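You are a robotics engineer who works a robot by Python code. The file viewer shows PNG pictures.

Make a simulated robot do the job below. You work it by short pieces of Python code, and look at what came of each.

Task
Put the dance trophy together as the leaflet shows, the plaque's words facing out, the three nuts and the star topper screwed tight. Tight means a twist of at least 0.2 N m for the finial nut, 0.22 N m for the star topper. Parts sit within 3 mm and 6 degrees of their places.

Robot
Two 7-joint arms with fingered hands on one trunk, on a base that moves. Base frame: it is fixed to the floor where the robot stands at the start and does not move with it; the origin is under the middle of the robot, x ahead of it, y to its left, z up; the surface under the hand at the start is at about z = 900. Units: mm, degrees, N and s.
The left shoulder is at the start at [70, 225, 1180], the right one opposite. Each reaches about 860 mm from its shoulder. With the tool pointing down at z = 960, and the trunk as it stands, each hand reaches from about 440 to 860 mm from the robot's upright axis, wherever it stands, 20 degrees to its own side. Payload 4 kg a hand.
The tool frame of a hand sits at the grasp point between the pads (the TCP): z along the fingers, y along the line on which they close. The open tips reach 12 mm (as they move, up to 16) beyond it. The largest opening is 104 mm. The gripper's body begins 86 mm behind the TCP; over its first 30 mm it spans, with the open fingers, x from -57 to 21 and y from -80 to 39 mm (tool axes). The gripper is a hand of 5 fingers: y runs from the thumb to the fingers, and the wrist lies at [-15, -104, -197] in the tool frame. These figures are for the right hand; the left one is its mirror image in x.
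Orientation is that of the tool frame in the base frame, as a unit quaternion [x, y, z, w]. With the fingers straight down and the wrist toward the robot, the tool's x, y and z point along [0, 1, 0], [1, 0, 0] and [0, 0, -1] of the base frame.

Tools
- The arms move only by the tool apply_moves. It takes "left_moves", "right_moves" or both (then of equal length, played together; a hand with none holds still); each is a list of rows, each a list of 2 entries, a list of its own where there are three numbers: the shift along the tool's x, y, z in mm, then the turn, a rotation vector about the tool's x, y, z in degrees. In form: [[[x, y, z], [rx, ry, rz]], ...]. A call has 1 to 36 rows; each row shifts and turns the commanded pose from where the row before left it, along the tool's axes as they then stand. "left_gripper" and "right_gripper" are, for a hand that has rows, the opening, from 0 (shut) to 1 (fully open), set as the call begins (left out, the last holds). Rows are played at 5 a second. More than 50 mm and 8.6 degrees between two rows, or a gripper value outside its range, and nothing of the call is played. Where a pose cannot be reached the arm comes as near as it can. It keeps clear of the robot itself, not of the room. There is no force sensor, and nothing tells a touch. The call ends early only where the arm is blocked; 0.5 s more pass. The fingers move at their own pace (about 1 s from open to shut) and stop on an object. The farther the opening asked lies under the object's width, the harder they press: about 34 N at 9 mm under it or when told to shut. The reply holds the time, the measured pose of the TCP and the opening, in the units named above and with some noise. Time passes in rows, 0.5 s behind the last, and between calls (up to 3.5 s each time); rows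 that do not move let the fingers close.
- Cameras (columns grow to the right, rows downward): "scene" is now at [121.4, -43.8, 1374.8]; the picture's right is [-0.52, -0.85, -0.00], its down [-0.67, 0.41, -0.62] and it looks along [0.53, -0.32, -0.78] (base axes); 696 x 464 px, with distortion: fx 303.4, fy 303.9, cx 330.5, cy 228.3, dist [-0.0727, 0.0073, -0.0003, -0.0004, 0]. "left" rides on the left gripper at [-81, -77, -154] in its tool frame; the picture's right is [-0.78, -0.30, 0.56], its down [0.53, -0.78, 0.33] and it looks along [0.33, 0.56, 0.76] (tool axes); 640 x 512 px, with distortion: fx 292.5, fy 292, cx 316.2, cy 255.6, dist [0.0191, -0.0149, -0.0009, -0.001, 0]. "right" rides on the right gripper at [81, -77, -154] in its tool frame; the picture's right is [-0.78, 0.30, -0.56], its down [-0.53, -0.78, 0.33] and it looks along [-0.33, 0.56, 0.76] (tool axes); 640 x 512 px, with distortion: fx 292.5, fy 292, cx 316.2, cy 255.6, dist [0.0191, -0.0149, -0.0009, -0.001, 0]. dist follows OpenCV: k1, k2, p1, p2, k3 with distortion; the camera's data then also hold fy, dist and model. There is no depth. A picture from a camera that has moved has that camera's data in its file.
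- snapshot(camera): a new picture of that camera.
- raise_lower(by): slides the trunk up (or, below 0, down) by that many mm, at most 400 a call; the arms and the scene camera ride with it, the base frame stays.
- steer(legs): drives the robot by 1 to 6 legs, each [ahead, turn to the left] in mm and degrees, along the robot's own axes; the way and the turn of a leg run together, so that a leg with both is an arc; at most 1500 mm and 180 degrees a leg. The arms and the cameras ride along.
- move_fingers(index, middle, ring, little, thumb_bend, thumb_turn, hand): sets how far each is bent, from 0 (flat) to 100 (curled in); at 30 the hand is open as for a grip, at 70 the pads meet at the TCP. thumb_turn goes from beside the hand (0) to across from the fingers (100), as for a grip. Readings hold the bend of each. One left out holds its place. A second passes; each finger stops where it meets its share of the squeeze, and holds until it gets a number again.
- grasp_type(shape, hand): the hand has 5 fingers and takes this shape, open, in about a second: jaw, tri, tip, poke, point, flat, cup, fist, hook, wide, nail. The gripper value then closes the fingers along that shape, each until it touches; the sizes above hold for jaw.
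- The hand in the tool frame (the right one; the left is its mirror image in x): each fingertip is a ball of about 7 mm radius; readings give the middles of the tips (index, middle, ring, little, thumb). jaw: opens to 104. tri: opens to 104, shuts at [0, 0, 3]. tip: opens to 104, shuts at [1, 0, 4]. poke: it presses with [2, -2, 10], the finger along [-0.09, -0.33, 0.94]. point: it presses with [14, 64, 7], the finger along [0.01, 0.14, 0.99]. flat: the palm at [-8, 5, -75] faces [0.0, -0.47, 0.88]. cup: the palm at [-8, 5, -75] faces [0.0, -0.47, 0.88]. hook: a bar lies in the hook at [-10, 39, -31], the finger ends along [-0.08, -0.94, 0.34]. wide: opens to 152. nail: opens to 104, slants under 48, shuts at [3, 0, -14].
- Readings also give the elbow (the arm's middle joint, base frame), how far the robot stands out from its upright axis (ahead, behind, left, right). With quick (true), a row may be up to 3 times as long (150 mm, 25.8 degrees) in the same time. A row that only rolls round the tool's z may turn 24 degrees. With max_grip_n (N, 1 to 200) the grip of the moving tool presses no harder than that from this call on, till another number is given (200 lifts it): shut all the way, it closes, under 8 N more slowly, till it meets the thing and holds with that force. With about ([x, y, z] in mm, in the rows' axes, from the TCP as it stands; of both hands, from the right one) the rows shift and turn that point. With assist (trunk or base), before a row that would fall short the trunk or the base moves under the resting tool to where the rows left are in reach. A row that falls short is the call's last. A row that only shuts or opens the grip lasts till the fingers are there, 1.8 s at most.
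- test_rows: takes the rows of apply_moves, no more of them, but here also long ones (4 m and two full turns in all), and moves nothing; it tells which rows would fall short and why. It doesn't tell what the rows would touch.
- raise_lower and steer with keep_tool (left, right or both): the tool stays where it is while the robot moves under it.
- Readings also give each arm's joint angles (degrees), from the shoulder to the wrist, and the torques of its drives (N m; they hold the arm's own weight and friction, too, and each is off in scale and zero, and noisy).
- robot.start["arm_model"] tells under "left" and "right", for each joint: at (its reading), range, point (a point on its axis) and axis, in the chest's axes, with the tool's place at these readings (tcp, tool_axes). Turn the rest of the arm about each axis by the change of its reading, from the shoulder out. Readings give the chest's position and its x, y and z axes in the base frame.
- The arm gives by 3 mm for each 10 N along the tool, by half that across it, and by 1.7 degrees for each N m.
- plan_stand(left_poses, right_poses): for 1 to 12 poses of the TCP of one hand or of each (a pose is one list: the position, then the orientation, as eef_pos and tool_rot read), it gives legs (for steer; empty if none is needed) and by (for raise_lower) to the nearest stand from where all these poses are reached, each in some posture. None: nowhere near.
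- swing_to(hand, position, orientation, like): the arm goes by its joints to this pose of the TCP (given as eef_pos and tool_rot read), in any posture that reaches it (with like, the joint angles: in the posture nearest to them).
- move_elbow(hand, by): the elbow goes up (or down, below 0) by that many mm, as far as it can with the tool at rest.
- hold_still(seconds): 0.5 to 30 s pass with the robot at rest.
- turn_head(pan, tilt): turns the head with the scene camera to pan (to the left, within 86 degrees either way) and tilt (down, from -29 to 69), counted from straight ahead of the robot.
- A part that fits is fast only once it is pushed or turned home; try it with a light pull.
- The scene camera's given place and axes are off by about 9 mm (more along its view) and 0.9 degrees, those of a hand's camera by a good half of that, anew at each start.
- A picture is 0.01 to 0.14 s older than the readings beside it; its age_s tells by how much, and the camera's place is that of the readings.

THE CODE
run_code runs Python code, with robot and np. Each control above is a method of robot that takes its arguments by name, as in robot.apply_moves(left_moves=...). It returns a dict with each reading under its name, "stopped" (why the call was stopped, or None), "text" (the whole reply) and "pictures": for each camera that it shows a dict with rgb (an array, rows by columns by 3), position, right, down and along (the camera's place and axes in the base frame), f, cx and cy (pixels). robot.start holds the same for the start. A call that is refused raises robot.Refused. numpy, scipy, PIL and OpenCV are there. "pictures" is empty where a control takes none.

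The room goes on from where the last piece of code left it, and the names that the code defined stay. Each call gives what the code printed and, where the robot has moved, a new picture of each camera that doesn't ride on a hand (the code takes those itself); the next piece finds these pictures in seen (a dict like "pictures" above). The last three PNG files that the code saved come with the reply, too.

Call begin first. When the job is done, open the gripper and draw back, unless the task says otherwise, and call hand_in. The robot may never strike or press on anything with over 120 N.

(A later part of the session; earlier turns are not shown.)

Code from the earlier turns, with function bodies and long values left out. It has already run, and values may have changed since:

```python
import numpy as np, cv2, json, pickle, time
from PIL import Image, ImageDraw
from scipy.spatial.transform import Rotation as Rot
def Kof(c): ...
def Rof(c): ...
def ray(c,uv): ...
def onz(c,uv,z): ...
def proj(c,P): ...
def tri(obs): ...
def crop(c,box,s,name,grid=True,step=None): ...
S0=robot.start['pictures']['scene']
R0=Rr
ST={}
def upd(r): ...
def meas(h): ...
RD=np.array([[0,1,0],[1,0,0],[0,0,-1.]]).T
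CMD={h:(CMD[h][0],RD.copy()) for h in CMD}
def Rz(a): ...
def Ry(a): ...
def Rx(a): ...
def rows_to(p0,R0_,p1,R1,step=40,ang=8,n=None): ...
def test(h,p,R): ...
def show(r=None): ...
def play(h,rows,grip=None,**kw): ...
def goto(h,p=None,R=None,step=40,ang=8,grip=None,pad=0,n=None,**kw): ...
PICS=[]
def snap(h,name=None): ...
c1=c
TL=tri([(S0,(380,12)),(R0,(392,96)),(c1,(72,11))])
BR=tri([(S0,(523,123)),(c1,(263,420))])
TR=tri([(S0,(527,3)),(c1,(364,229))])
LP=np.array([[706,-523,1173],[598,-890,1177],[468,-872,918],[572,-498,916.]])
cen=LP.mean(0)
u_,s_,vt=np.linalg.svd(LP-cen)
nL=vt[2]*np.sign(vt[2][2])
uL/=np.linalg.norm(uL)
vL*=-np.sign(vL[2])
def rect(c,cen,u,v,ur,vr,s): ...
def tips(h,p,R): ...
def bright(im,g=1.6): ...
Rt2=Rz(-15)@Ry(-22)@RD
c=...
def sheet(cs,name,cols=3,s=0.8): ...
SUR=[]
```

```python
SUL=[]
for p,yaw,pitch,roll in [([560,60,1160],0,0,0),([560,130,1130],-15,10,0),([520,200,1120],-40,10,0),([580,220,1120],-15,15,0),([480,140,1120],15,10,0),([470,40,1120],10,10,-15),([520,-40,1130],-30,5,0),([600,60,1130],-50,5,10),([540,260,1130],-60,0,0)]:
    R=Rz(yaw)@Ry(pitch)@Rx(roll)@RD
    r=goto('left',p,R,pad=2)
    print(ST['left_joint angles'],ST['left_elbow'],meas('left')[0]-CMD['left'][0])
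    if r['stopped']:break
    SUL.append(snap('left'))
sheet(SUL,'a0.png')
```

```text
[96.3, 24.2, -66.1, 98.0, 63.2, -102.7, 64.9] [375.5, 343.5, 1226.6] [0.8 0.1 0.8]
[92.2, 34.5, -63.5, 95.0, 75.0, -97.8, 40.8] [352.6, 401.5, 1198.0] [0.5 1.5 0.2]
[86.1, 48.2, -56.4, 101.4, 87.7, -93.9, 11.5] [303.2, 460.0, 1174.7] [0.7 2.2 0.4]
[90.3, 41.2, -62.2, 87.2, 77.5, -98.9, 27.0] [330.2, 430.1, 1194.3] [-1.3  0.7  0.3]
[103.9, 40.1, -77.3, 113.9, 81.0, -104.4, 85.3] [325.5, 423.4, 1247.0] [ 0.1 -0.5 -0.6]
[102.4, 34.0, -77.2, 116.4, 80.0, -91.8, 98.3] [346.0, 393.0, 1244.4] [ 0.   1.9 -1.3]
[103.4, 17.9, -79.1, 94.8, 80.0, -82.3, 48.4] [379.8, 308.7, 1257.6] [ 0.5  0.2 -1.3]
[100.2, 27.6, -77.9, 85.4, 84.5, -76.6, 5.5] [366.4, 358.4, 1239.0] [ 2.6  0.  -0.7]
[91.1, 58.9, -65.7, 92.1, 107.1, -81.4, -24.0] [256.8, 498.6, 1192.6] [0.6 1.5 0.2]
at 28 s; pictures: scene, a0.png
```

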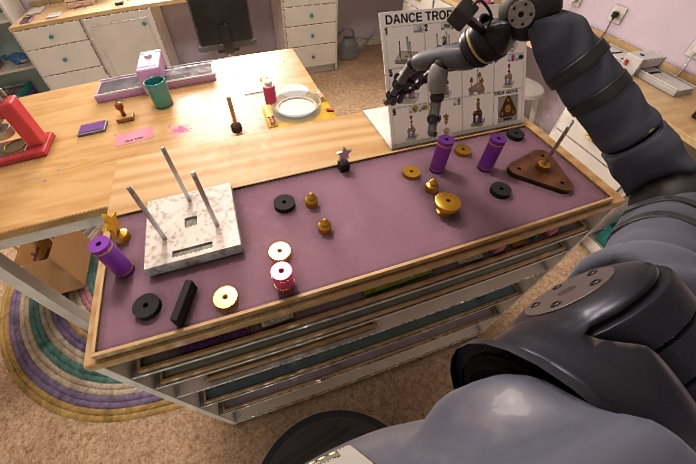

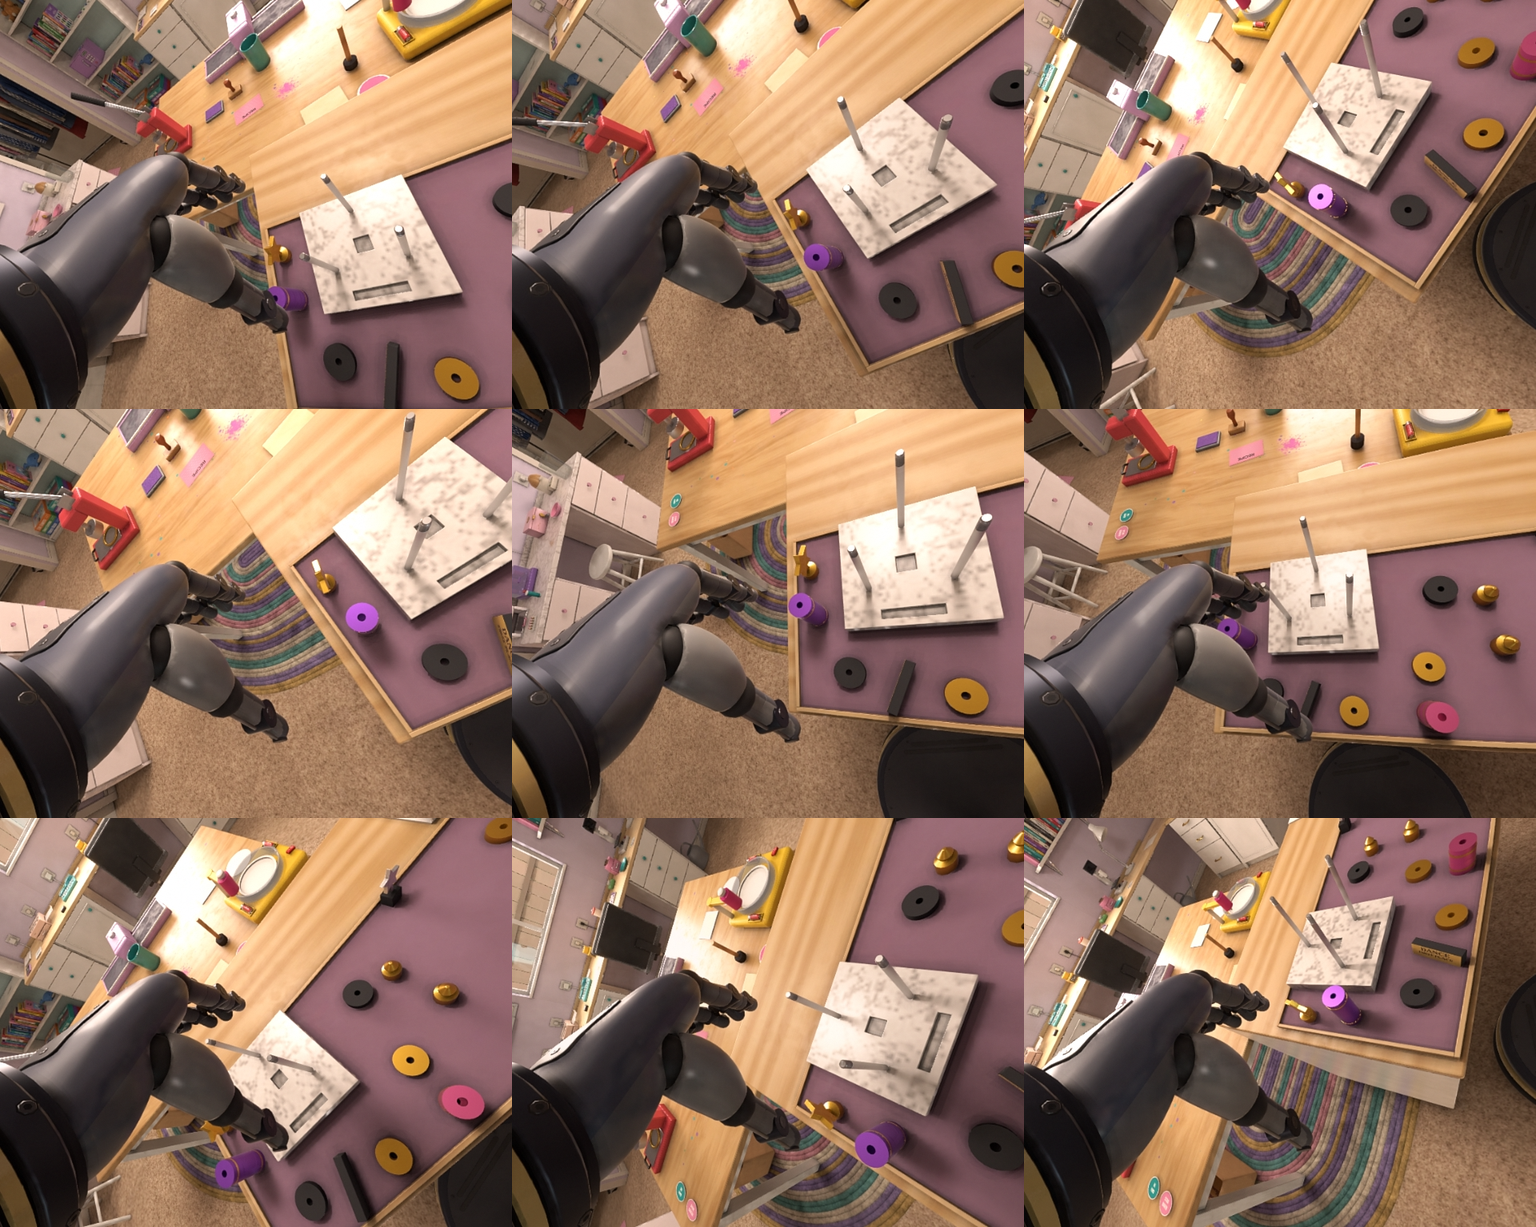

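```python
goto('left',[500,380,1180],Rz(-20)@RD)
for p,yaw,pitch,roll in [([480,-380,1080],20,10,0),([500,-280,1080],0,10,0),([470,-200,1100],30,10,0),([560,-150,1130],10,10,0),([520,-100,1130],50,5,0),([600,-60,1130],40,10,-10),([480,-60,1120],0,10,15),([460,-100,1100],-15,5,15),([450,-250,1080],60,-10,0)]:
    R=Rz(yaw)@Ry(pitch)@Rx(roll)@RD
    r=goto('right',p,R,pad=2)
    print(ST['right_joint angles'],ST['right_elbow'],meas('right')[0]-CMD['right'][0])
    if r['stopped']:break
    SUR.append(snap('right'))
sheet(SUR[6:],'a0.png')
```

```text
[52.2, 66.0, -20.6, 106.9, 79.8, -99.7, 7.9] [194.0, -522.9, 1108.9] [-2.3  1.6 -1.7]
[68.4, 55.6, -41.3, 114.0, 68.6, -104.5, 44.4] [256.6, -492.7, 1123.0] [0.4 1.6 0.1]
[75.3, 49.8, -45.0, 116.0, 81.4, -101.2, 28.3] [289.2, -468.9, 1134.8] [-0.5  0.3 -0.2]
[87.7, 34.5, -57.0, 96.1, 70.2, -103.1, 43.1] [353.6, -398.8, 1176.1] [ 0.5  0.6 -2. ]
[82.7, 33.9, -51.0, 101.3, 82.6, -94.2, 12.4] [350.5, -397.4, 1156.6] [-0.8  2.5 -1. ]
[90.7, 19.2, -61.0, 82.0, 68.7, -96.0, 12.3] [389.1, -319.4, 1189.3] [-3.1  1.7 -1.4]
[87.3, 33.4, -59.1, 114.2, 74.9, -99.6, 80.5] [355.6, -394.4, 1175.0] [0.  2.1 0.9]
[88.1, 41.1, -64.0, 127.4, 69.1, -102.2, 98.9] [331.1, -427.1, 1180.9] [-0.7  1.7  0. ]
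[66.9, 78.5, -50.1, 117.9, 111.6, -63.2, -23.0] [149.3, -542.8, 1159.5] [-0.1  0.6  0.7]
at 44 s; pictures: scene, a0.png
```

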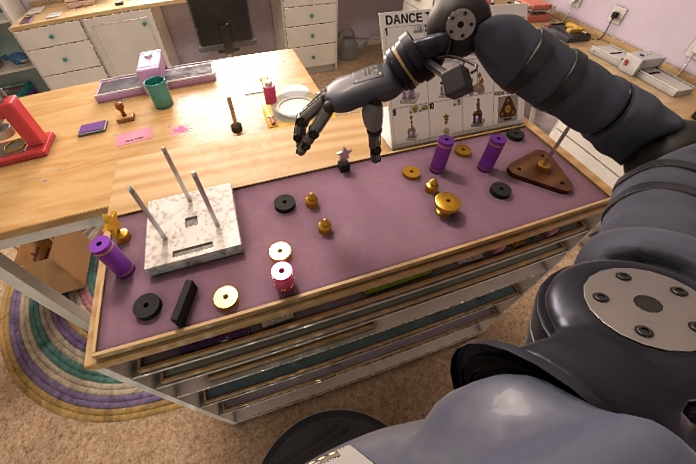

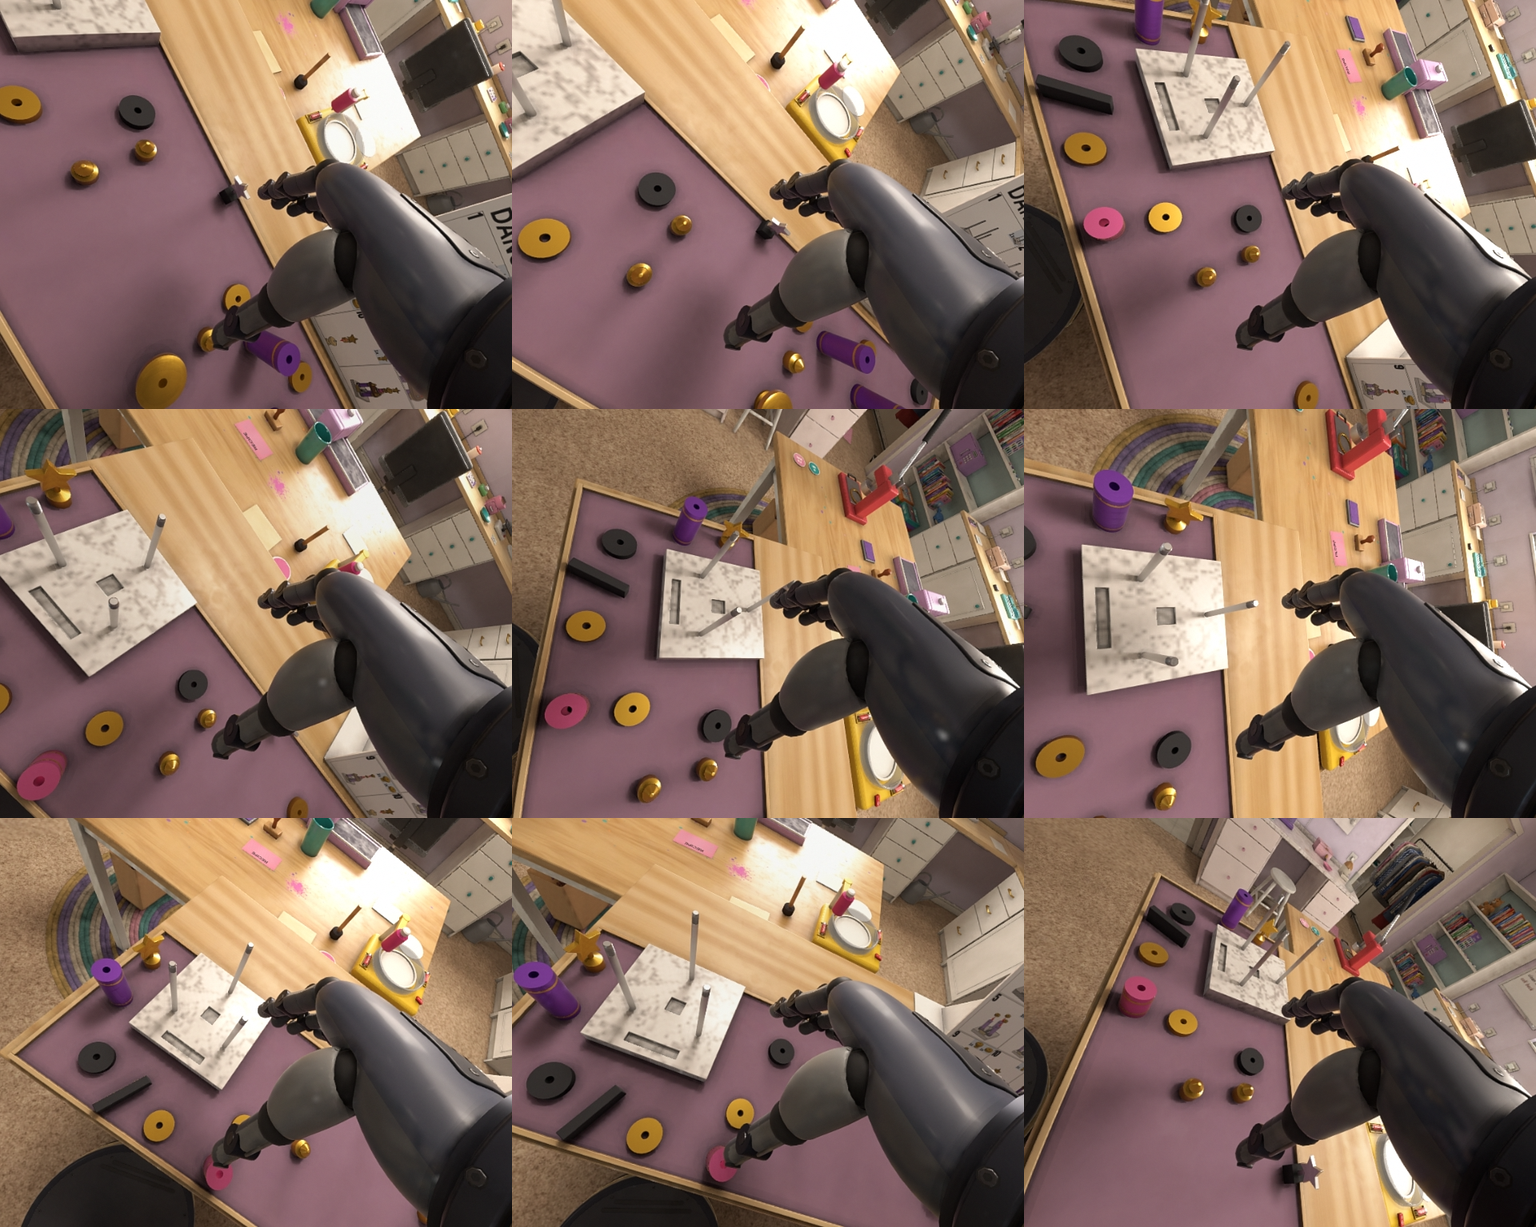

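```python
from scipy.optimize import least_squares
from scipy.sparse import lil_matrix
# nominal mount from all pictures
for h in('left','right'):
    A=[];B=[]
    for c in PICS:
        if c['cam']!=h: continue
        p=np.array(c['st'][h+'_eef_pos']);R=Rot.from_quat(c['st'][h+'_tool_rot']).as_matrix()
        A.append(R.T@(c['position']-p));B.append(Rot.from_matrix(R.T@Rof(c)))
    A=np.array(A);Bm=Rot.concatenate(B).mean()
    print(h,A.mean(0),A.std(0),np.degrees((Rot.concatenate(B)*Bm.inv()).as_rotvec()).std(0)); print(np.round(Bm.as_matrix(),4).tolist())
def handmask(h):
    m=np.full((512,640),255,'u1')
    poly=np.array([(312,228),(400,190),(440,195),(640,335),(640,512),(520,512),(430,400),(350,420),(290,445),(255,440),(258,400),(320,350),(345,300),(350,280),(315,255)])
    if h=='left': poly=poly.copy();poly[:,0]=632-poly[:,0];poly[poly[:,0]<0,0]=0
    cv2.fillPoly(m,[poly.astype('i4')],0);return m
sift=cv2.SIFT_create(nfeatures=2500,contrastThreshold=0.015)
def feats(c):
    if 'kp' not in c:
        g=cv2.cvtColor(c['rgb'],cv2.COLOR_RGB2GRAY)
        try: s=cv2.SIFT_create(nfeatures=2500,contrastThreshold=0.015,enable_precise_upscale=True);off=0
        except Exception: s=sift;off=-0.25
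        k,d=s.detectAndCompute(g,handmask(c['cam']))
        c['kp']=np.array([x.pt for x in k])+off;d=np.sqrt(d/d.sum(1,keepdims=True));c['des']=d.astype('f4')
        c['un']=cv2.undistortPointsIter(c['kp'].reshape(-1,1,2),Kof(c),np.array(c['dist']),None,None,(3,50,1e-9)).reshape(-1,2)
    return c
V=[feats(c) for c in SUR+SUL]
print([len(c['kp']) for c in V],cv2.__version__)
def rays(c):
    d=np.c_[c['un'],np.ones(len(c['un']))]@Rof(c).T;return d/np.linalg.norm(d,axis=1,keepdims=True)
bf=cv2.BFMatcher()
M={}
for i in range(len(V)):
    for j in range(i+1,len(V)):
        a,b=V[i],V[j]
        m=bf.knnMatch(a['des'],b['des'],k=2)
        g=np.array([(x.queryIdx,x.trainIdx) for x,y in m if x.distance<0.75*y.distance])
        if len(g)<12: continue
        t=b['position']-a['position'];t/=np.linalg.norm(t)
        ra,rb=rays(a)[g[:,0]],rays(b)[g[:,1]]
        n=np.cross(t,ra);n/=np.linalg.norm(n,axis=1,keepdims=True)
        g=g[np.abs((n*rb).sum(1))<0.05]
        if len(g)<12: continue
        E,inl=cv2.findEssentialMat(a['un'][g[:,0]],b['un'][g[:,1]],np.eye(3),cv2.RANSAC,0.999,1.0/292)
        if inl is None or inl.sum()<12: continue
        M[i,j]=g[inl.ravel()>0]
print(len(M),sum(len(g) for g in M.values()))
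```

```text
left [ -81.53  -76.8  -154.42] [0.84 0.66 1.03] [0.07 0.08 0.07]
[[-0.7765, 0.5343, 0.3341], [-0.2955, -0.777, 0.5557], [0.5565, 0.3328, 0.7613]]
right [  80.84  -77.78 -154.27] [0.9  0.95 0.73] [0.07 0.07 0.06]
[[-0.7761, -0.5353, -0.3335], [0.2964, -0.7763, 0.5564], [-0.5567, 0.3329, 0.7611]]
[1522, 1639, 1215, 1006, 750, 949, 724, 804, 1153, 1271, 1826, 1639, 2220, 1401, 1806, 1686, 1862, 2098, 2136, 1668, 1319, 1305, 1480, 2191] 4.12.0
182 17320
at 44 s; pictures: none, as the robot has not moved
```

```python
def make_tracks(V,M,minlen=3):
    par={}
    def find(x):
        while par.setdefault(x,x)!=x:
            par[x]=par[par[x]];x=par[x]
        return x
    for (i,j),g in M.items():
        for a,b in g: par[find((i,a))]=find((j,b))
    T={}
    for x in list(par): T.setdefault(find(x),[]).append(x)
    return [t for t in T.values() if len(t)>=minlen and len({i for i,_ in t})==len(t)]
def skew(v):
    S=np.zeros(v.shape[:-1]+(3,3));S[...,0,1]=-v[...,2];S[...,0,2]=v[...,1];S[...,1,0]=v[...,2];S[...,1,2]=-v[...,0];S[...,2,0]=-v[...,1];S[...,2,1]=v[...,0];return S
import scipy.sparse as sp, scipy.sparse.linalg as spl
def BA(V,T,sp_=0.6,sr=0.07,iters=14,mount=None,fix=False):
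    nv=len(V);hid=np.array([c['cam']=='right' for c in V]).astype(int)
    C0=np.array([c['position'] for c in V]);Rn=np.array([Rof(c) for c in V]);RY=[rays(c) for c in V]
    X=[];obs=[]
    for t in T:
        A=np.zeros((3,3));b=np.zeros(3);ds=[]
        for i,k in t:
            d=RY[i][k];Mx=np.eye(3)-np.outer(d,d);A+=Mx;b+=Mx@C0[i];ds.append(d)
        ds=np.array(ds)
        if (ds@ds.T).min()>np.cos(np.radians(4)): continue
        P=np.linalg.solve(A,b)
        if min(((P-C0[i])@RY[i][k])/np.linalg.norm(P-C0[i]) for i,k in t)<np.cos(0.06): continue
        for i,k in t: obs.append((i,len(X),*V[i]['un'][k]))
        X.append(P)
    X=np.array(X);obs=np.array(obs);vi=obs[:,0].astype(int);pi=obs[:,1].astype(int);uv=obs[:,2:]
    m=np.zeros((2,6)) if mount is None else mount.copy();dv=np.zeros((nv,6));no=len(obs)
    for it in range(iters):
        tot=m[hid]+dv
        Rc=Rn@Rot.from_rotvec(tot[:,3:]).as_matrix();Cc=C0+np.einsum('nij,nj->ni',Rn,tot[:,:3])
        Q=np.einsum('nji,nj->ni',Rc[vi],X[pi]-Cc[vi]);res=(Q[:,:2]/Q[:,2:]-uv)*292
        e=np.linalg.norm(res,axis=1);sc=3 if it<3 else 0.5
        w=1/np.sqrt(1+(e/sc)**2)/0.35
        Jq=np.zeros((no,2,3));Jq[:,0,0]=Jq[:,1,1]=292/Q[:,2];Jq[:,:,2]=-292*Q[:,:2]/Q[:,2:]**2;Jq*=w[:,None,None]
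        JX=Jq@Rc[vi].transpose(0,2,1);Jc=np.concatenate([-JX@Rn[vi],Jq@skew(Q)],2)
        rr=np.arange(2*no).reshape(no,2,1)
        def blk(J,c0): 
            k=J.shape[2];return J.ravel(),np.broadcast_to(rr,J.shape).ravel(),np.broadcast_to(c0[:,None,None]+np.arange(k),J.shape).ravel()
        parts=[blk(Jc,hid[vi]*6),blk(Jc,12+vi*6),blk(JX,12+nv*6+pi*3)]
        n=12+nv*6+len(X)*3
        J=sp.csr_matrix((np.concatenate([p[0] for p in parts]),(np.concatenate([p[1] for p in parts]),np.concatenate([p[2] for p in parts]))),shape=(2*no,n))
        pw=np.r_[np.tile(np.r_[[1/5.]*3,[1/np.radians(.6)]*3],2),np.tile(np.r_[[1/sp_]*3,[1/np.radians(sr)]*3],nv),np.full(len(X)*3,1e-3)]
        pr=np.r_[m.ravel(),dv.ravel(),np.zeros(len(X)*3)]
        if fix: pw[:12]=1e6;pr[:12]=0
        H=(J.T@J+sp.diags(pw**2)).tocsc();g=J.T@(res*w[:,None]).ravel()+pw**2*pr
        lu=spl.splu(H);d=-lu.solve(g)
        m+=d[:12].reshape(2,6);dv+=d[12:12+nv*6].reshape(nv,6);X+=d[12+nv*6:].reshape(-1,3)
    sd=np.sqrt([lu.solve(np.eye(n,1,-k).ravel())[k] for k in range(12)]).reshape(2,6)
    print('pts',len(X),'obs',no,'med err',np.median(e),'p90',np.percentile(e,90))
    return m,dv,X,sd,(vi,pi,e)
T=make_tracks(V,M)
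MOUNT,DV,XP,sd,info=BA(V,T)
k=np.r_[1,1,1,[180/np.pi]*3]
print(MOUNT*k);print(sd*k);print(DV*k)
```

```text
pts 1687 obs 7454 med err 0.14424391842660095 p90 0.5928150083089078
[[ 3.61  4.15 -2.08 -0.16 -0.04  0.26]
 [ 0.43 -1.71  4.83  0.13  0.04  0.06]]
[[0.51 0.38 0.82 0.04 0.04 0.04]
 [0.48 0.35 0.8  0.04 0.04 0.04]]
[[-0.3   0.58  0.74 -0.03  0.01  0.04]
 [ 0.22  0.14 -0.65 -0.02  0.01 -0.02]
 [ 0.3  -0.15 -1.7   0.05  0.07 -0.03]
 [-0.28  1.08 -0.2   0.01  0.07  0.06]
 [ 0.21  0.05  0.6  -0.02 -0.   -0.12]
 [ 1.05  0.4   0.35 -0.    0.02  0.02]
 [ 0.2  -0.59  0.67  0.03  0.03  0.02]
 [-0.66 -1.01 -0.26 -0.04  0.01 -0.01]
 [-0.46 -1.19  0.21  0.1   0.06 -0.08]
 [-0.11  0.95 -0.21  0.05 -0.06  0.02]
 [-0.28  0.66 -0.86  0.05  0.    0.02]
 [ 0.63  0.33 -0.02 -0.1  -0.13 -0.02]
 [ 0.2  -1.13  0.3  -0.09 -0.   -0.  ]
 [-1.39 -0.66  0.63 -0.09 -0.09  0.11]
 [ 0.69  0.51  0.49  0.1   0.01  0.01]
 [-0.39  0.81  0.09  0.03  0.06 -0.1 ]
 [ 0.33 -0.1  -1.04  0.07 -0.05 -0.04]
 [ 0.37 -0.84 -0.19  0.01 -0.09 -0.01]
 [-0.94  0.43 -0.44  0.02  0.09 -0.04]
 [-0.16  0.27  1.13 -0.05 -0.08  0.01]
 [ 0.01  1.5  -0.29 -0.04  0.03  0.  ]
 [ 0.46 -1.56 -0.34 -0.03  0.01  0.16]
 [ 0.63 -0.49  0.9  -0.01  0.06  0.05]
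 [-0.26  0.03  0.14 -0.01 -0.04 -0.04]]
at 44 s; pictures: none, as the robot has not moved
```

```python
def corr(c,d):
    if 'raw' not in c: c['raw']=(c['position'].copy(),Rof(c))
    C,R=c['raw'];R2=R@Rot.from_rotvec(d[3:]).as_matrix()
    c['position']=C+R@d[:3];c['right'],c['down'],c['along']=R2.T
    return c
for c,d in zip(V,DV): corr(c,MOUNT[int(c['cam']=='right')]+d)
ex,ey,ez=np.eye(3)
def top(c,xy,z,half,s):
    # image: up = +x, right = -y
    return rect(c,np.array([xy[0],xy[1],z]),-ey,-ex,(-half,half),(-half,half),s)
def topim(c,xy,z,half,s,step=10,g=1.0):
    im=Image.fromarray(bright(top(c,xy,z,half,s),g));d=ImageDraw.Draw(im)
    for x in np.arange(np.ceil((xy[0]-half)/step)*step,xy[0]+half,step):
        Y=(xy[0]+half-x)*s;d.line([0,Y,6,Y],fill=(0,255,0));d.text((8,Y-5),'%d'%x,fill=(0,255,0))
        for y in np.arange(np.ceil((xy[1]-half)/step)*step,xy[1]+half,step):
            X_=(xy[1]+half-y)*s;d.point([X_,Y],fill=(0,255,0));d.ellipse([X_-1,Y-1,X_+1,Y+1],fill=(0,255,0))
    for y in np.arange(np.ceil((xy[1]-half)/step)*step,xy[1]+half,step):
        X_=(xy[1]+half-y)*s;d.line([X_,0,X_,6],fill=(0,255,0));d.text((X_-8,8),'%d'%y,fill=(0,255,0))
    return im
m=(XP[:,0]>490)&(XP[:,0]<640)&(XP[:,1]>-70)&(XP[:,1]<90)
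print(np.sort(XP[m,2]))
m=(XP[:,0]>300)&(XP[:,0]<700)&(XP[:,1]>-900)&(XP[:,1]<200)&(abs(XP[:,2]-905)<12)
print(np.sort(XP[m,2]))
zb=np.median(XP[(XP[:,0]>490)&(XP[:,0]<640)&(XP[:,1]>-70)&(XP[:,1]<90),2]);print(zb)
sheet([topim(c,(565,0),zb,110,3.4,20) for c in (SUL[1],SUL[4],SUR[9],SUR[11])],'a0.png',2,1)
```

```text
[ 898.15  907.52  925.54  928.05  928.42  928.45  929.11  929.35  929.56  930.11  931.1   931.65  931.76  931.88  931.94  932.04  932.06  932.09  932.09
  932.46  932.47  932.54  932.77  932.92  932.95  933.1   933.1   933.11  933.14  933.23  933.23  933.23  933.24  933.25  933.29  933.34  933.35  933.4
  933.4   933.41  933.43  933.48  933.49  933.5   933.51  933.52  933.54  933.55  933.58  933.58  933.59  933.61  933.62  933.63  933.64  933.65  933.69
  933.7   933.71  933.71  933.73  933.74  933.74  933.75  933.75  933.76  933.76  933.76  933.77  933.79  933.8   933.82  933.83  933.84  933.85  933.85
  933.86  933.87  933.87  933.88  933.89  933.89  933.9   933.9   933.9   933.91  933.92  933.92  933.93  933.93  933.93  933.94  933.95  933.95  933.95
  933.95  933.96  933.97  933.97  933.97  933.97  933.98  933.99  933.99  933.99  934.    934.    934.    934.01  934.02  934.02  934.02  934.04  934.04
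  934.04  934.06  934.06  934.07  934.07  934.08  934.08  934.09  934.09  934.09  934.09  934.1   934.1   934.1   934.1   934.1   934.1   934.1   934.11
  934.11  934.11  934.12  934.12  934.12  934.13  934.13  934.13  934.14  934.14  934.15  934.15  934.15  934.15  934.15  934.15  934.15  934.16  934.16
  934.16  934.16  934.16  934.16  934.17  934.17  934.18  934.18  934.18  934.18  934.18  934.18  934.19  934.19  934.19  934.19  934.19  934.19  934.2
  934.2   934.2   934.2   934.2   934.2   934.21  934.21  934.21  934.21  934.22  934.22  934.22  934.22  934.22  934.22  934.22  934.24  934.24  934.25
  934.25  934.25  934.25  934.26  934.26  934.27  934.27  934.27  934.27  934.28  934.28  934.28  934.29  934.29  934.3   934.31  934.31  934.31  934.31
  934.31  934.31  934.31  934.31  934.31  934.32  934.32  934.32  934.32  934.32  934.33  934.34  934.34  934.35  934.36  934.36  934.37  934.37  934.37
  934.37  934.38  934.38  934.39  934.39  934.4   934.4   934.4   934.4   934.41  934.41  934.41  934.41  934.43  934.43  934.44  934.44  934.46  934.47
  934.47  934.48  934.5   934.5   934.5   934.5   934.51  934.52  934.52  934.53  934.54  934.54  934.55  934.56  934.56  934.56  934.56  934.57  934.57
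  934.57  934.58  934.6   934.62  934.63  934.65  934.66  934.66  934.67  934.69  934.7   934.7   934.72  934.72  934.72  934.76  934.77  934.79  934.79
  934.8   934.8   934.81  934.83  934.93  935.05  935.12  935.15  935.16  935.36  935.37  935.44  935.55  935.58  935.59  935.69  935.7   935.8   936.03
  936.05  936.12  936.97  937.24  940.23  940.62  940.74  940.96  969.86  973.62  982.18  986.04 1015.13 1066.29]
[896.85 897.14 898.15 898.89 899.84 902.57 903.41 904.82 906.83 907.09 907.52 907.52 907.77 907.92 908.19 908.53 908.66 908.66 908.68 908.78 908.82 908.83
 909.04 909.18 909.82 910.04 910.22 910.44 910.81 910.88 910.98 911.24 912.02 912.13 912.33 913.29 913.65 914.47 915.03 915.24 915.62 915.88 916.73 916.83]
934.1786065882404
at 44 s; pictures: a0.png
```

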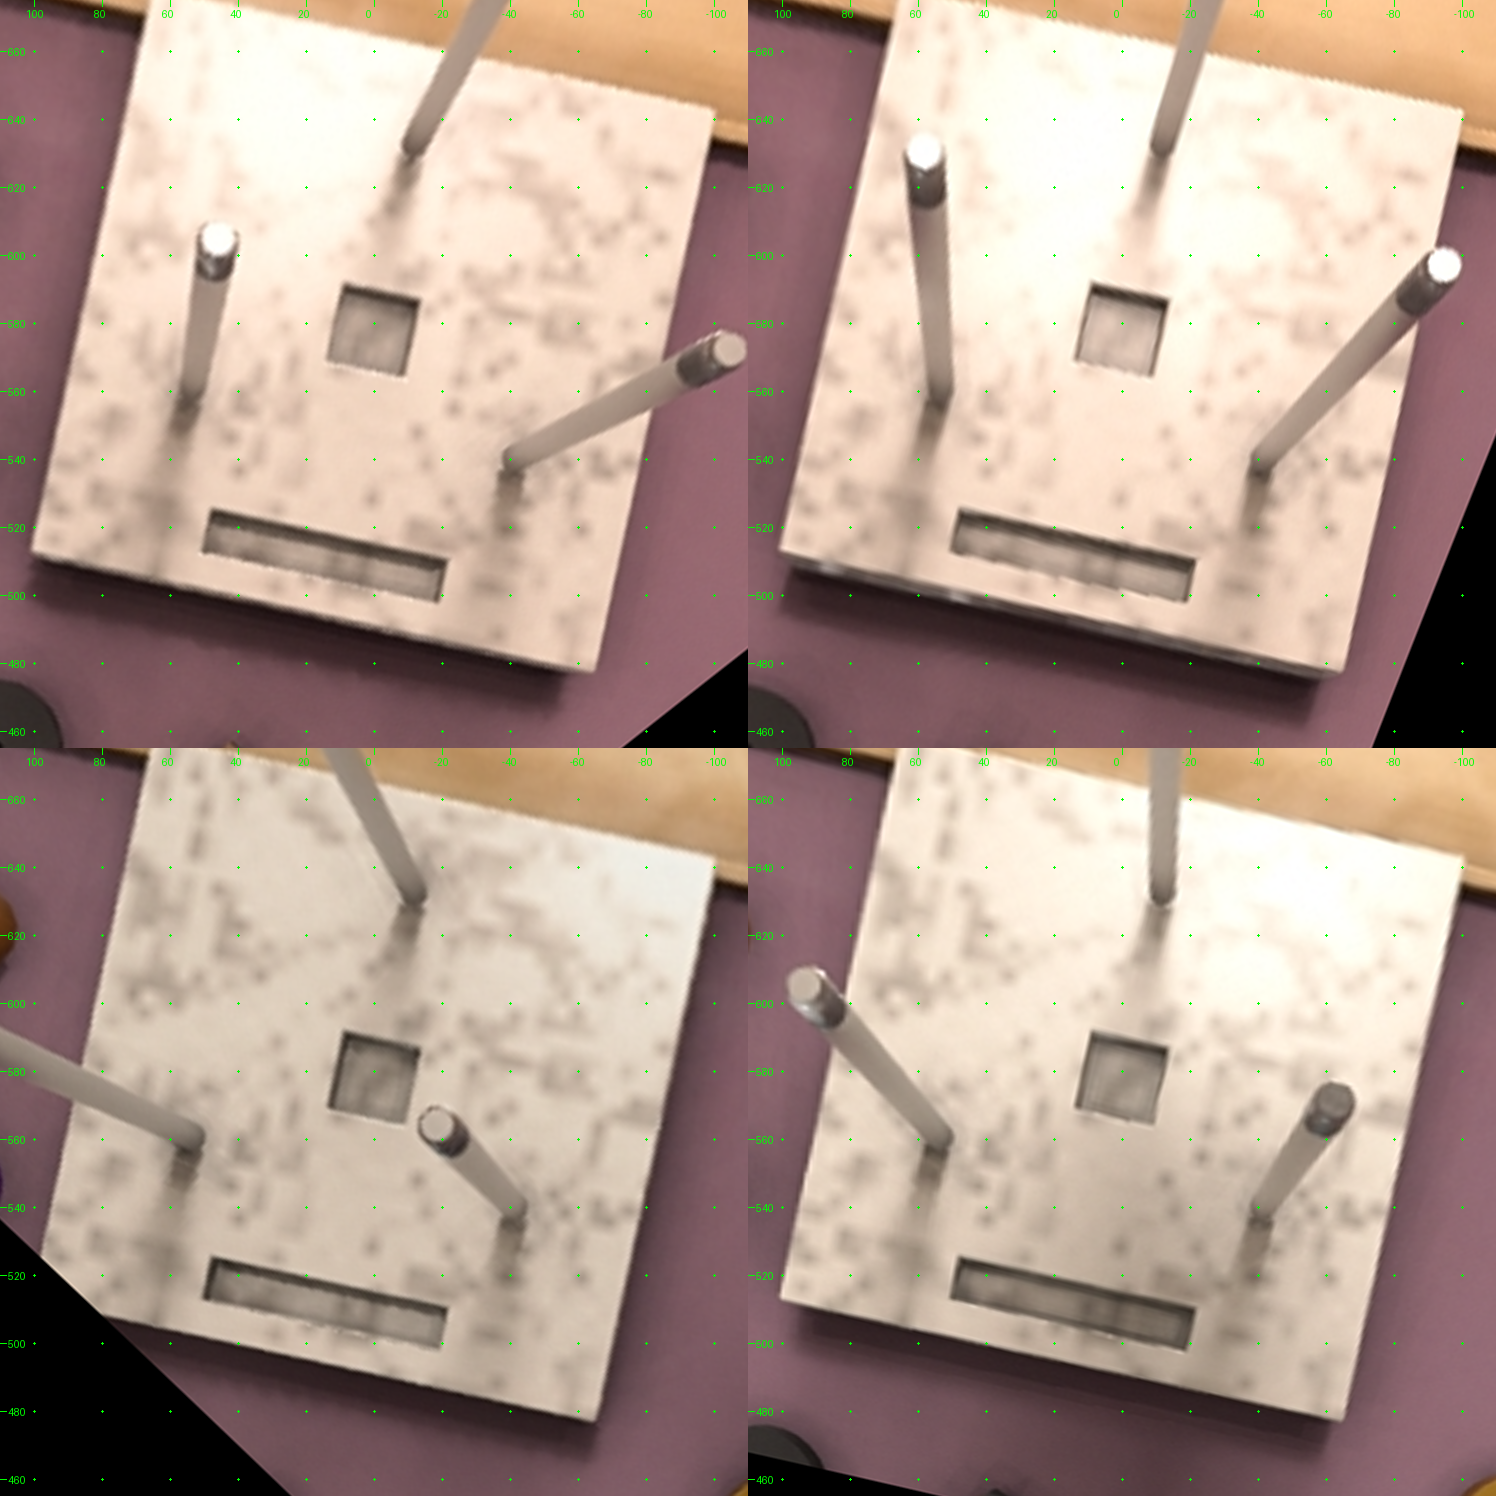

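```python
def triw(obs):
    return tri([(c,proj(c,P)[0]) for c,P in obs])
def px2w(px,py,xy,z,half,s): return np.array([xy[0]+half-py/s,xy[1]+half-px/s,z])
f=lambda px,py:px2w(px%748,py%748,(565,0),zb,110,3.4)
print('left',triw([(SUL[1],f(217,239)),(SUL[4],f(925,151)),(SUR[11],f(808,985))]))
print('right',triw([(SUL[1],f(728,349)),(SUL[4],f(1443,265)),(SUR[9],f(435,1124)),(SUR[11],f(1335,1101))]))
from scipy.ndimage import map_coordinates, gaussian_filter1d
def occl(c,uv):
    mk=handmask(c['cam']) if c.get('cam') in('left','right') else np.full(c['rgb'].shape[:2],255)
    u=np.round(uv).astype(int);H,W=mk.shape;ok=(u[:,0]>2)&(u[:,0]<W-3)&(u[:,1]>2)&(u[:,1]<H-3)
    ok[ok]=mk[u[ok,1],u[ok,0]]>0;return ~ok
def samp(c,uv):
    if 'fl' not in c: c['fl']=c['rgb'].astype('f4')
    sh=uv.shape[:-1];q=uv.reshape(-1,2)
    return np.stack([map_coordinates(c['fl'][...,k],[q[:,1],q[:,0]],order=3 if len(q)>1e9 else 1,mode='nearest') for k in range(3)],-1).reshape(*sh,3)
def circ_edges(c,P,r,win,n=48,arc=None):
    th=np.arange(n)*2*np.pi/n
    dirs=np.c_[np.cos(th),np.sin(th),0*th]
    if arc is not None:
        a=P-c['position'];a[2]=0;a/=np.linalg.norm(a);dirs=dirs[dirs@a>arc]
    t=np.arange(-win,win+.01,0.1)
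    W=P+dirs[:,None,:]*(r+t)[None,:,None]
    uv=proj(c,W.reshape(-1,3)).reshape(len(dirs),len(t),2)
    I=samp(c,uv);G=np.linalg.norm(gaussian_filter1d(I,4,axis=1,order=1,mode='nearest'),axis=2)
    k=G.argmax(1);ii=np.arange(len(dirs));ok=(k>0)&(k<len(t)-1)&~occl(c,uv[ii,k])&(G[ii,k]>0.4)
    return uv[ii,k][ok]
def undist(c,uv): return cv2.undistortPointsIter(np.array(uv,float).reshape(-1,1,2),Kof(c),np.array(c['dist']),None,None,(3,50,1e-9)).reshape(-1,2)
def wrays(c,uv):
    un=undist(c,uv);return np.c_[un,np.ones(len(un))]@Rof(c).T
def fitcirc(cs,P,r,wins=(5,3,2,1.5),arc=-0.3,fixz=False,fixr=False,q=False):
    P=np.array(P,float)
    for w in wins:
        E=[]
        for c in cs:
            if (P-c['position'])@c['along']<50 or occl(c,proj(c,P))[0]:continue
            e=circ_edges(c,P,r,w,arc=arc)
            if len(e)>5:E.append((c,wrays(c,e)))
        def res(x):
            z=P[2] if fixz else x[2];rr=r if fixr else x[3]
            return np.concatenate([np.linalg.norm((c['position']+d*((z-c['position'][2])/d[:,2:]))[:,:2]-x[:2],axis=1)-rr for c,d in E])
        s=least_squares(res,np.r_[P,r],loss='cauchy',f_scale=max(0.3,w/5));P=s.x[:3];r=s.x[3]
    if not q: print('  n views',len(E),'med',np.median(abs(s.fun)).round(2),end=' ')
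    return P,r
def near(P,n=6,cs=None):
    L_=[c for c in (cs or V) if (P-c['position'])@c['along']>50 and not occl(c,proj(c,np.array(P)+np.array([[0,0,0],[20,0,0],[-20,0,0],[0,20,0],[0,-20,0]]))).any()]
    return sorted(L_,key=lambda c:np.linalg.norm(c['position']-P))[:n]
ims=[]
for nm,P in dict(blk1=(455,112,915),plq=(430,55,915),g1=(407,-7,915),g2=(440,-125,915),pink=(370,-100,915),blk2=(545,-183,915),nut1=(515,-232,915),nut2=(440,-222,915),g3=(478,-475,915),nut3=(415,-480,915),g4=(470,-640,915),blk4=(330,-610,915)).items():
    ims.append(topim(near(np.array(P))[0],P,915,40,4.5))
sheet(ims,'a0.png',4,1)
```

```text
left (array([ 561.69,   53.36, 1065.7 ]), [array([-0.1, -0.5]), array([-0. ,  0.4]), array([-0.1, -0.2])])
right (array([ 540.49,  -41.26, 1067.21]), [array([ 0.2, -0.2]), array([-0.2, -0. ]), array([0. , 0.3]), array([-0. , -0.3])])
at 44 s; pictures: a0.png
```

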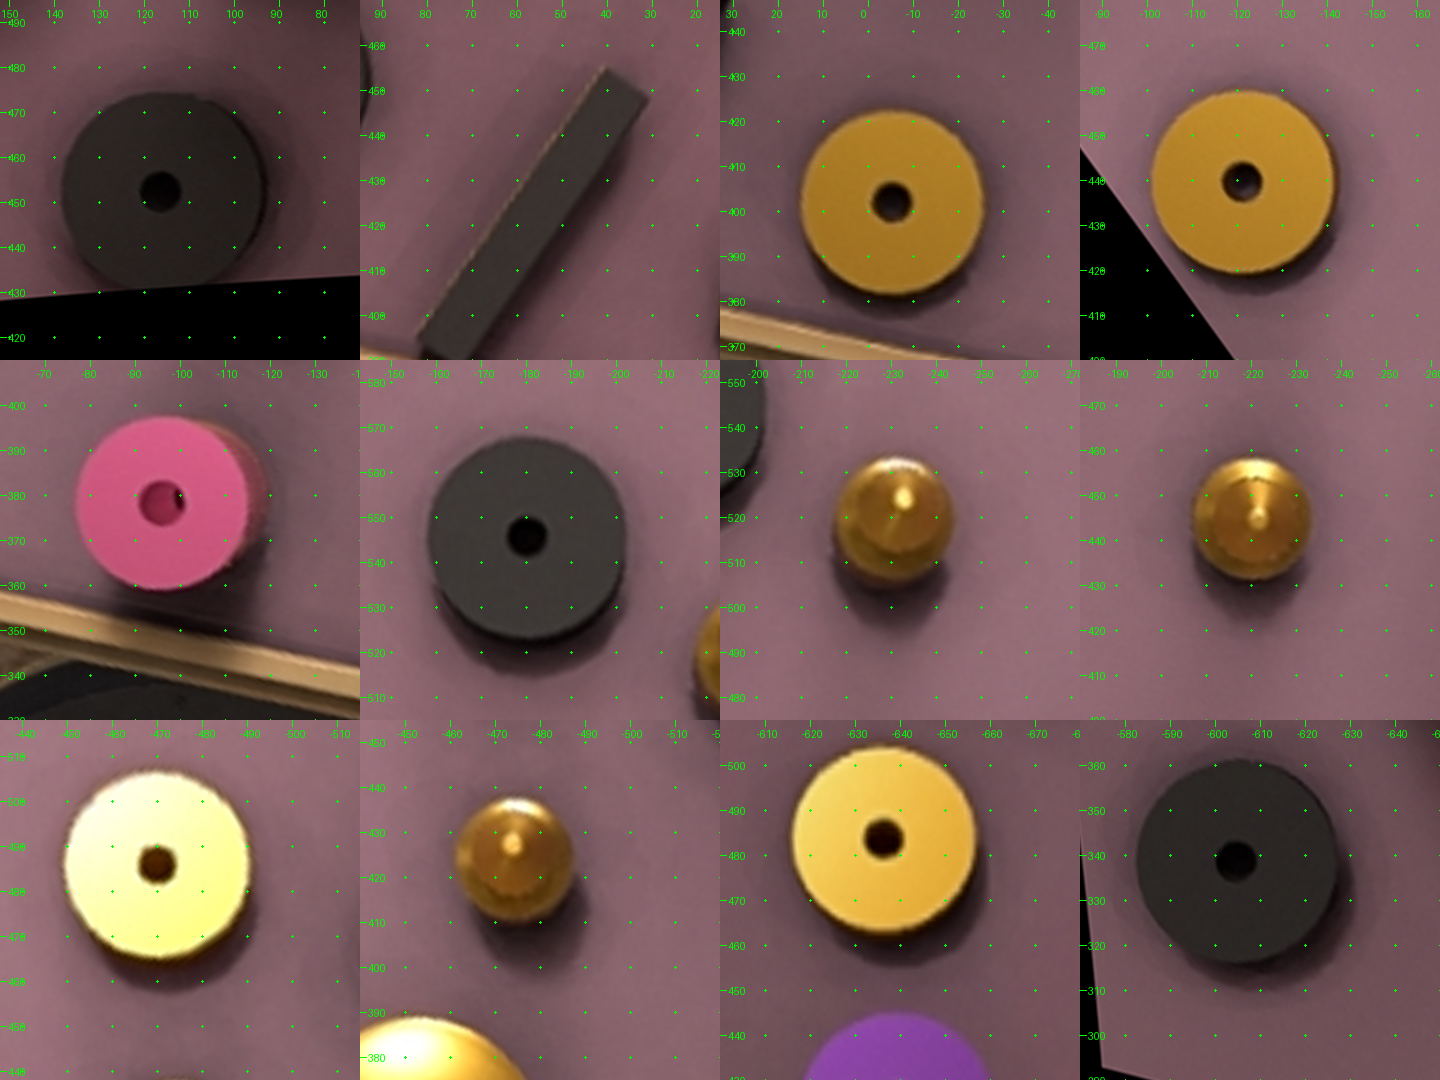

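```python
PART={}
init=dict(blk1=((452.5,116.5,915),22),g1=((402,-5,915),20),g2=((439.5,-121,915),20),blk2=((546,-180,915),22),g3=((486,-470,915),20),g4=((484,-636,915),20),blk4=((339,-605,915),22))
for nm,(P,r) in init.items():
    cs=near(np.array(P),8)
    P1,r1=fitcirc(cs,P,r);P2,r2=fitcirc(cs,P1,4.5,wins=(2,1.5,1.5),arc=None)
    PART[nm]=P1;print(nm,P1,round(r1,2),P2,round(r2,2))
obs={'purp1':[(SUL[3],(452,260)),(SUL[4],(360,246)),(SUR[11],(111,97))],'purp2':[(SUR[2],(145,248)),(SUR[3],(257,260)),(SUR[4],(281,319))],'purp3':[(SUR[0],(112,332)),(SUR[1],(35,402)),(SUR[2],(246,333))],
'pink':[(SUR[8],(100,278)),(SUR[10],(68,377)),(SUL[6],(578,354))],'blk3':[(SUR[0],(269,296)),(SUR[1],(210,255))],'cup':[(SUR[3],(104,322)),(SUR[4],(123,311))]}
for nm,o in obs.items():
    P,e=tri(o);cs=near(P,8)
    r0={'blk3':22,'cup':27,'pink':17}.get(nm,16)
    P1,r1=fitcirc(cs,P,r0);P2,r2=fitcirc(cs,P1,4.5,wins=(2,1.5,1.5),arc=None)
    PART[nm]=P1;print(nm,P,P1,round(r1,2),P2,round(r2,2))
for nm,P in dict(rodL=(561.7,53.4,1066.5),rodR=(540.5,-41.3,1067),rodB=(633,-11.4,1067)).items():
    P1,r1=fitcirc(near(np.array(P),10),P,3.2,wins=(1.5,1,1),arc=-0.2);PART[nm]=P1;print(nm,P1,r1)
ims=[]
for nm in ['rodL','rodR','rodB']:
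    for c in near(PART[nm],5): ims.append(topim(c,PART[nm],PART[nm][2],12,12,5))
sheet(ims,'a0.png',5,1)
```

```text
n views 8 med 0.12   n views 8 med 0.1 blk1 [452.85 115.2  920.3 ] 21.89 [452.88 115.22 920.39] 4.34
  n views 8 med 0.1   n views 8 med 0.1 g1 [402.28  -5.63 918.4 ] 20.03 [402.3   -5.66 918.81] 4.35
  n views 8 med 0.1   n views 8 med 0.1 g2 [ 439.75 -121.81  918.48] 19.99 [ 439.72 -121.82  918.72] 4.36
  n views 8 med 0.11   n views 8 med 0.1 blk2 [ 544.18 -180.37  920.31] 21.92 [ 544.25 -180.36  920.45] 4.26
  n views 3 med 0.11   n views 3 med 0.1 g3 [ 484.79 -469.93  918.24] 20.12 [ 484.62 -469.97  918.66] 4.25
  n views 6 med 0.19   n views 6 med 0.2 g4 [ 482.83 -636.23  917.94] 19.91 [ 482.86 -636.35  917.72] 4.34
  n views 6 med 0.19   n views 6 med 0.1 blk4 [ 339.11 -605.12  919.79] 22.0 [ 339.23 -605.12  920.1 ] 4.39
  n views 8 med 0.14   n views 8 med 0.1 purp1 [549.79 139.77 992.07] [550.44 140.02 993.07] 17.03 [550.43 140.1  993.24] 4.33
  n views 5 med 0.1   n views 5 med 0.1 purp2 [ 466.43 -533.11  992.76] [ 467.06 -533.35  993.07] 17.01 [ 467.02 -533.39  993.17] 4.34
  n views 2 med 0.1   n views 2 med 0.1 purp3 [ 413.41 -638.35  992.66] [ 412.69 -638.24  992.73] 17.04 [ 412.72 -638.32  993.13] 4.45
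  n views 7 med 0.1   n views 7 med 0.1 pink [ 379.84 -102.38  955.12] [ 379.52 -102.11  953.24] 17.04 [ 379.51 -102.14  953.39] 4.48
  n views 3 med 0.27   n views 3 med 0.2 blk3 [ 461.86 -819.68  906.14] [ 460.45 -815.22  920.13] 21.96 [ 460.62 -815.37  919.75] 4.29
  n views 2 med 0.09   n views 2 med 0.09 cup [ 361.77 -455.44  951.48] [ 361.89 -455.86  953.21] 24.95 [ 361.87 -455.5   952.94] 4.27
  n views 10 med 0.1 rodL [ 561.09   53.45 1067.42] 3.038114286942601
  n views 10 med 0.2 rodR [ 540.74  -41.44 1066.99] 3.0833825423141032
  n views 10 med 0.1 rodB [ 633.12  -11.77 1067.42] 2.9907899666079816
at 44 s; pictures: a0.png
```

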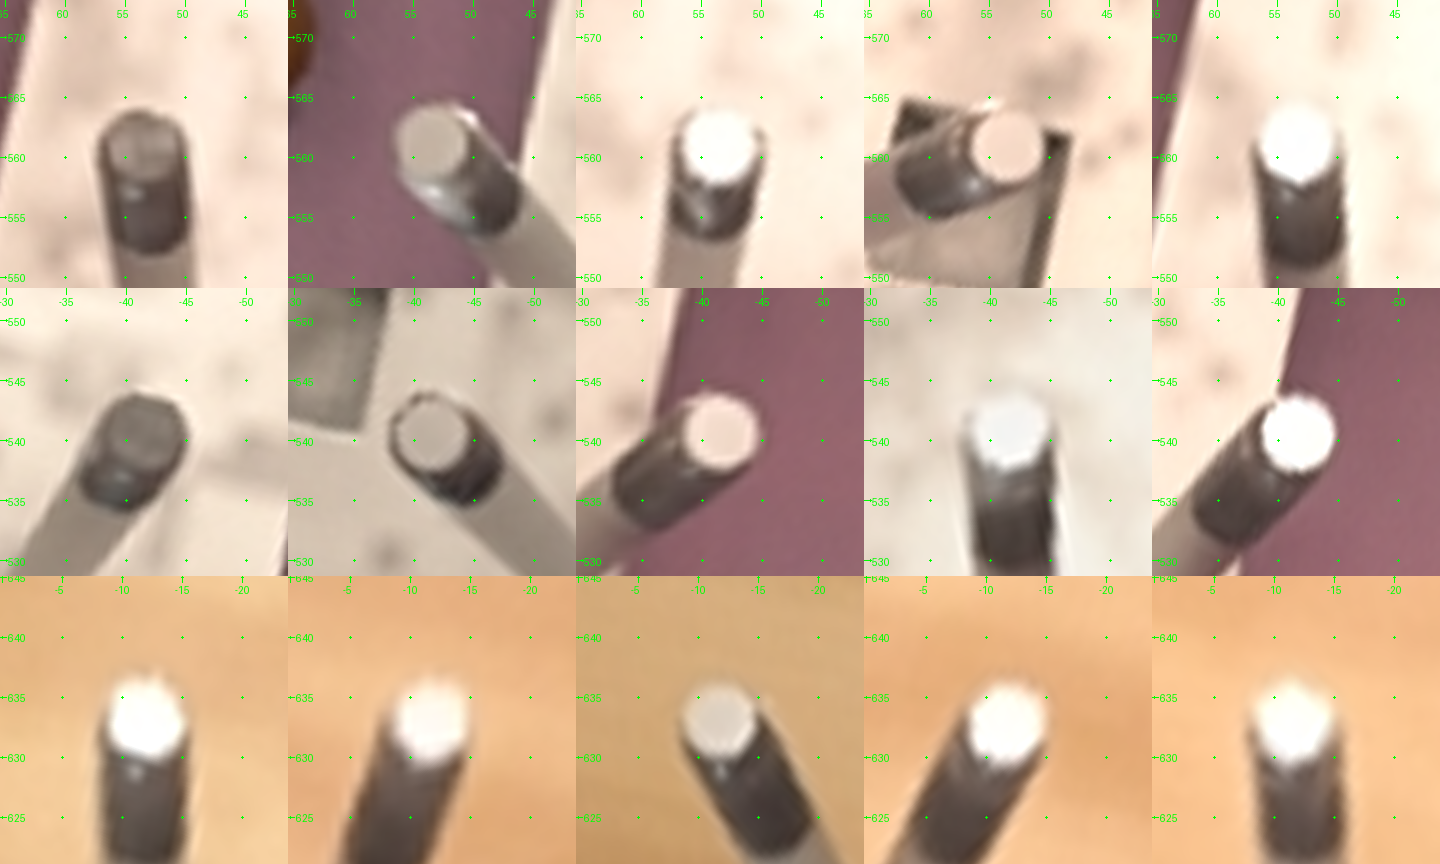

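```python
def sideim(c,P,half,s,step=10,g=1.0,u=None):
    P=np.array(P,float)
    if u is None:
        a=P-c['position'];a[2]=0;a/=np.linalg.norm(a);u=np.cross(a,ez)
    im=Image.fromarray(bright(rect(c,P,np.array(u,float),-ez,(-half,half),(-half,half),s),g));d=ImageDraw.Draw(im)
    for z in np.arange(np.ceil((P[2]-half)/step)*step,P[2]+half,step):
        Y=(P[2]+half-z)*s;d.text((2,Y-5),'%d'%z,fill=(0,255,0))
        for x in np.arange(-(half//step)*step,half,step):
            X_=(x+half)*s;d.ellipse([X_-1,Y-1,X_+1,Y+1],fill=(0,255,0) if x else (255,0,0))
    a=P-c['position'];d.text((30,2),'el %.0f az %.0f'%(np.degrees(np.arctan2(-a[2],np.hypot(*a[:2]))),np.degrees(np.arctan2(a[1],a[0]))),fill=(255,255,0))
    return im
def lowviews(P,n,dmax=560):
    P=np.array(P,float);cs=[c for c in near(P,30) if np.linalg.norm(c['position']-P)<dmax]
    return sorted(cs,key=lambda c:-np.hypot(*(P-c['position'])[:2])/np.linalg.norm(P-c['position'])**2)[:n]
print('fig',tri([(SUR[3],(141,100)),(SUR[4],(257,153)),(SUR[5],(242,254)),(SUR[6],(283,243))]))
print('topper',tri([(SUL[1],(360,272)),(SUL[3],(405,221)),(SUR[9],(72,108)),(SUR[11],(192,143))]))
ims=[]
for c in lowviews((578,-348,935),4): ims.append(sideim(c,(578,-348,935),45,4))
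for c in lowviews((631,127,945),4): ims.append(sideim(c,(631,127,945),45,4))
for c in lowviews((445,-220,925),4): ims.append(sideim(c,(445,-220,925),30,6))
for c in lowviews((425,58,925),4): ims.append(sideim(c,(425,58,925),45,4,g=1.5))
sheet(ims,'a0.png',4,1)
```

```text
fig (array([ 582.27, -343.31,  911.82]), [array([-0.3,  0.6]), array([-0.9, -0.5]), array([-0.4,  2.8]), array([ 3. , -2.4])])
topper (array([634.16, 134.86, 912.06]), [array([-0.4,  1.3]), array([ 0.1, -2. ]), array([ 2.4, -0.1]), array([-2.6, -0.9])])
at 44 s; pictures: a0.png
```

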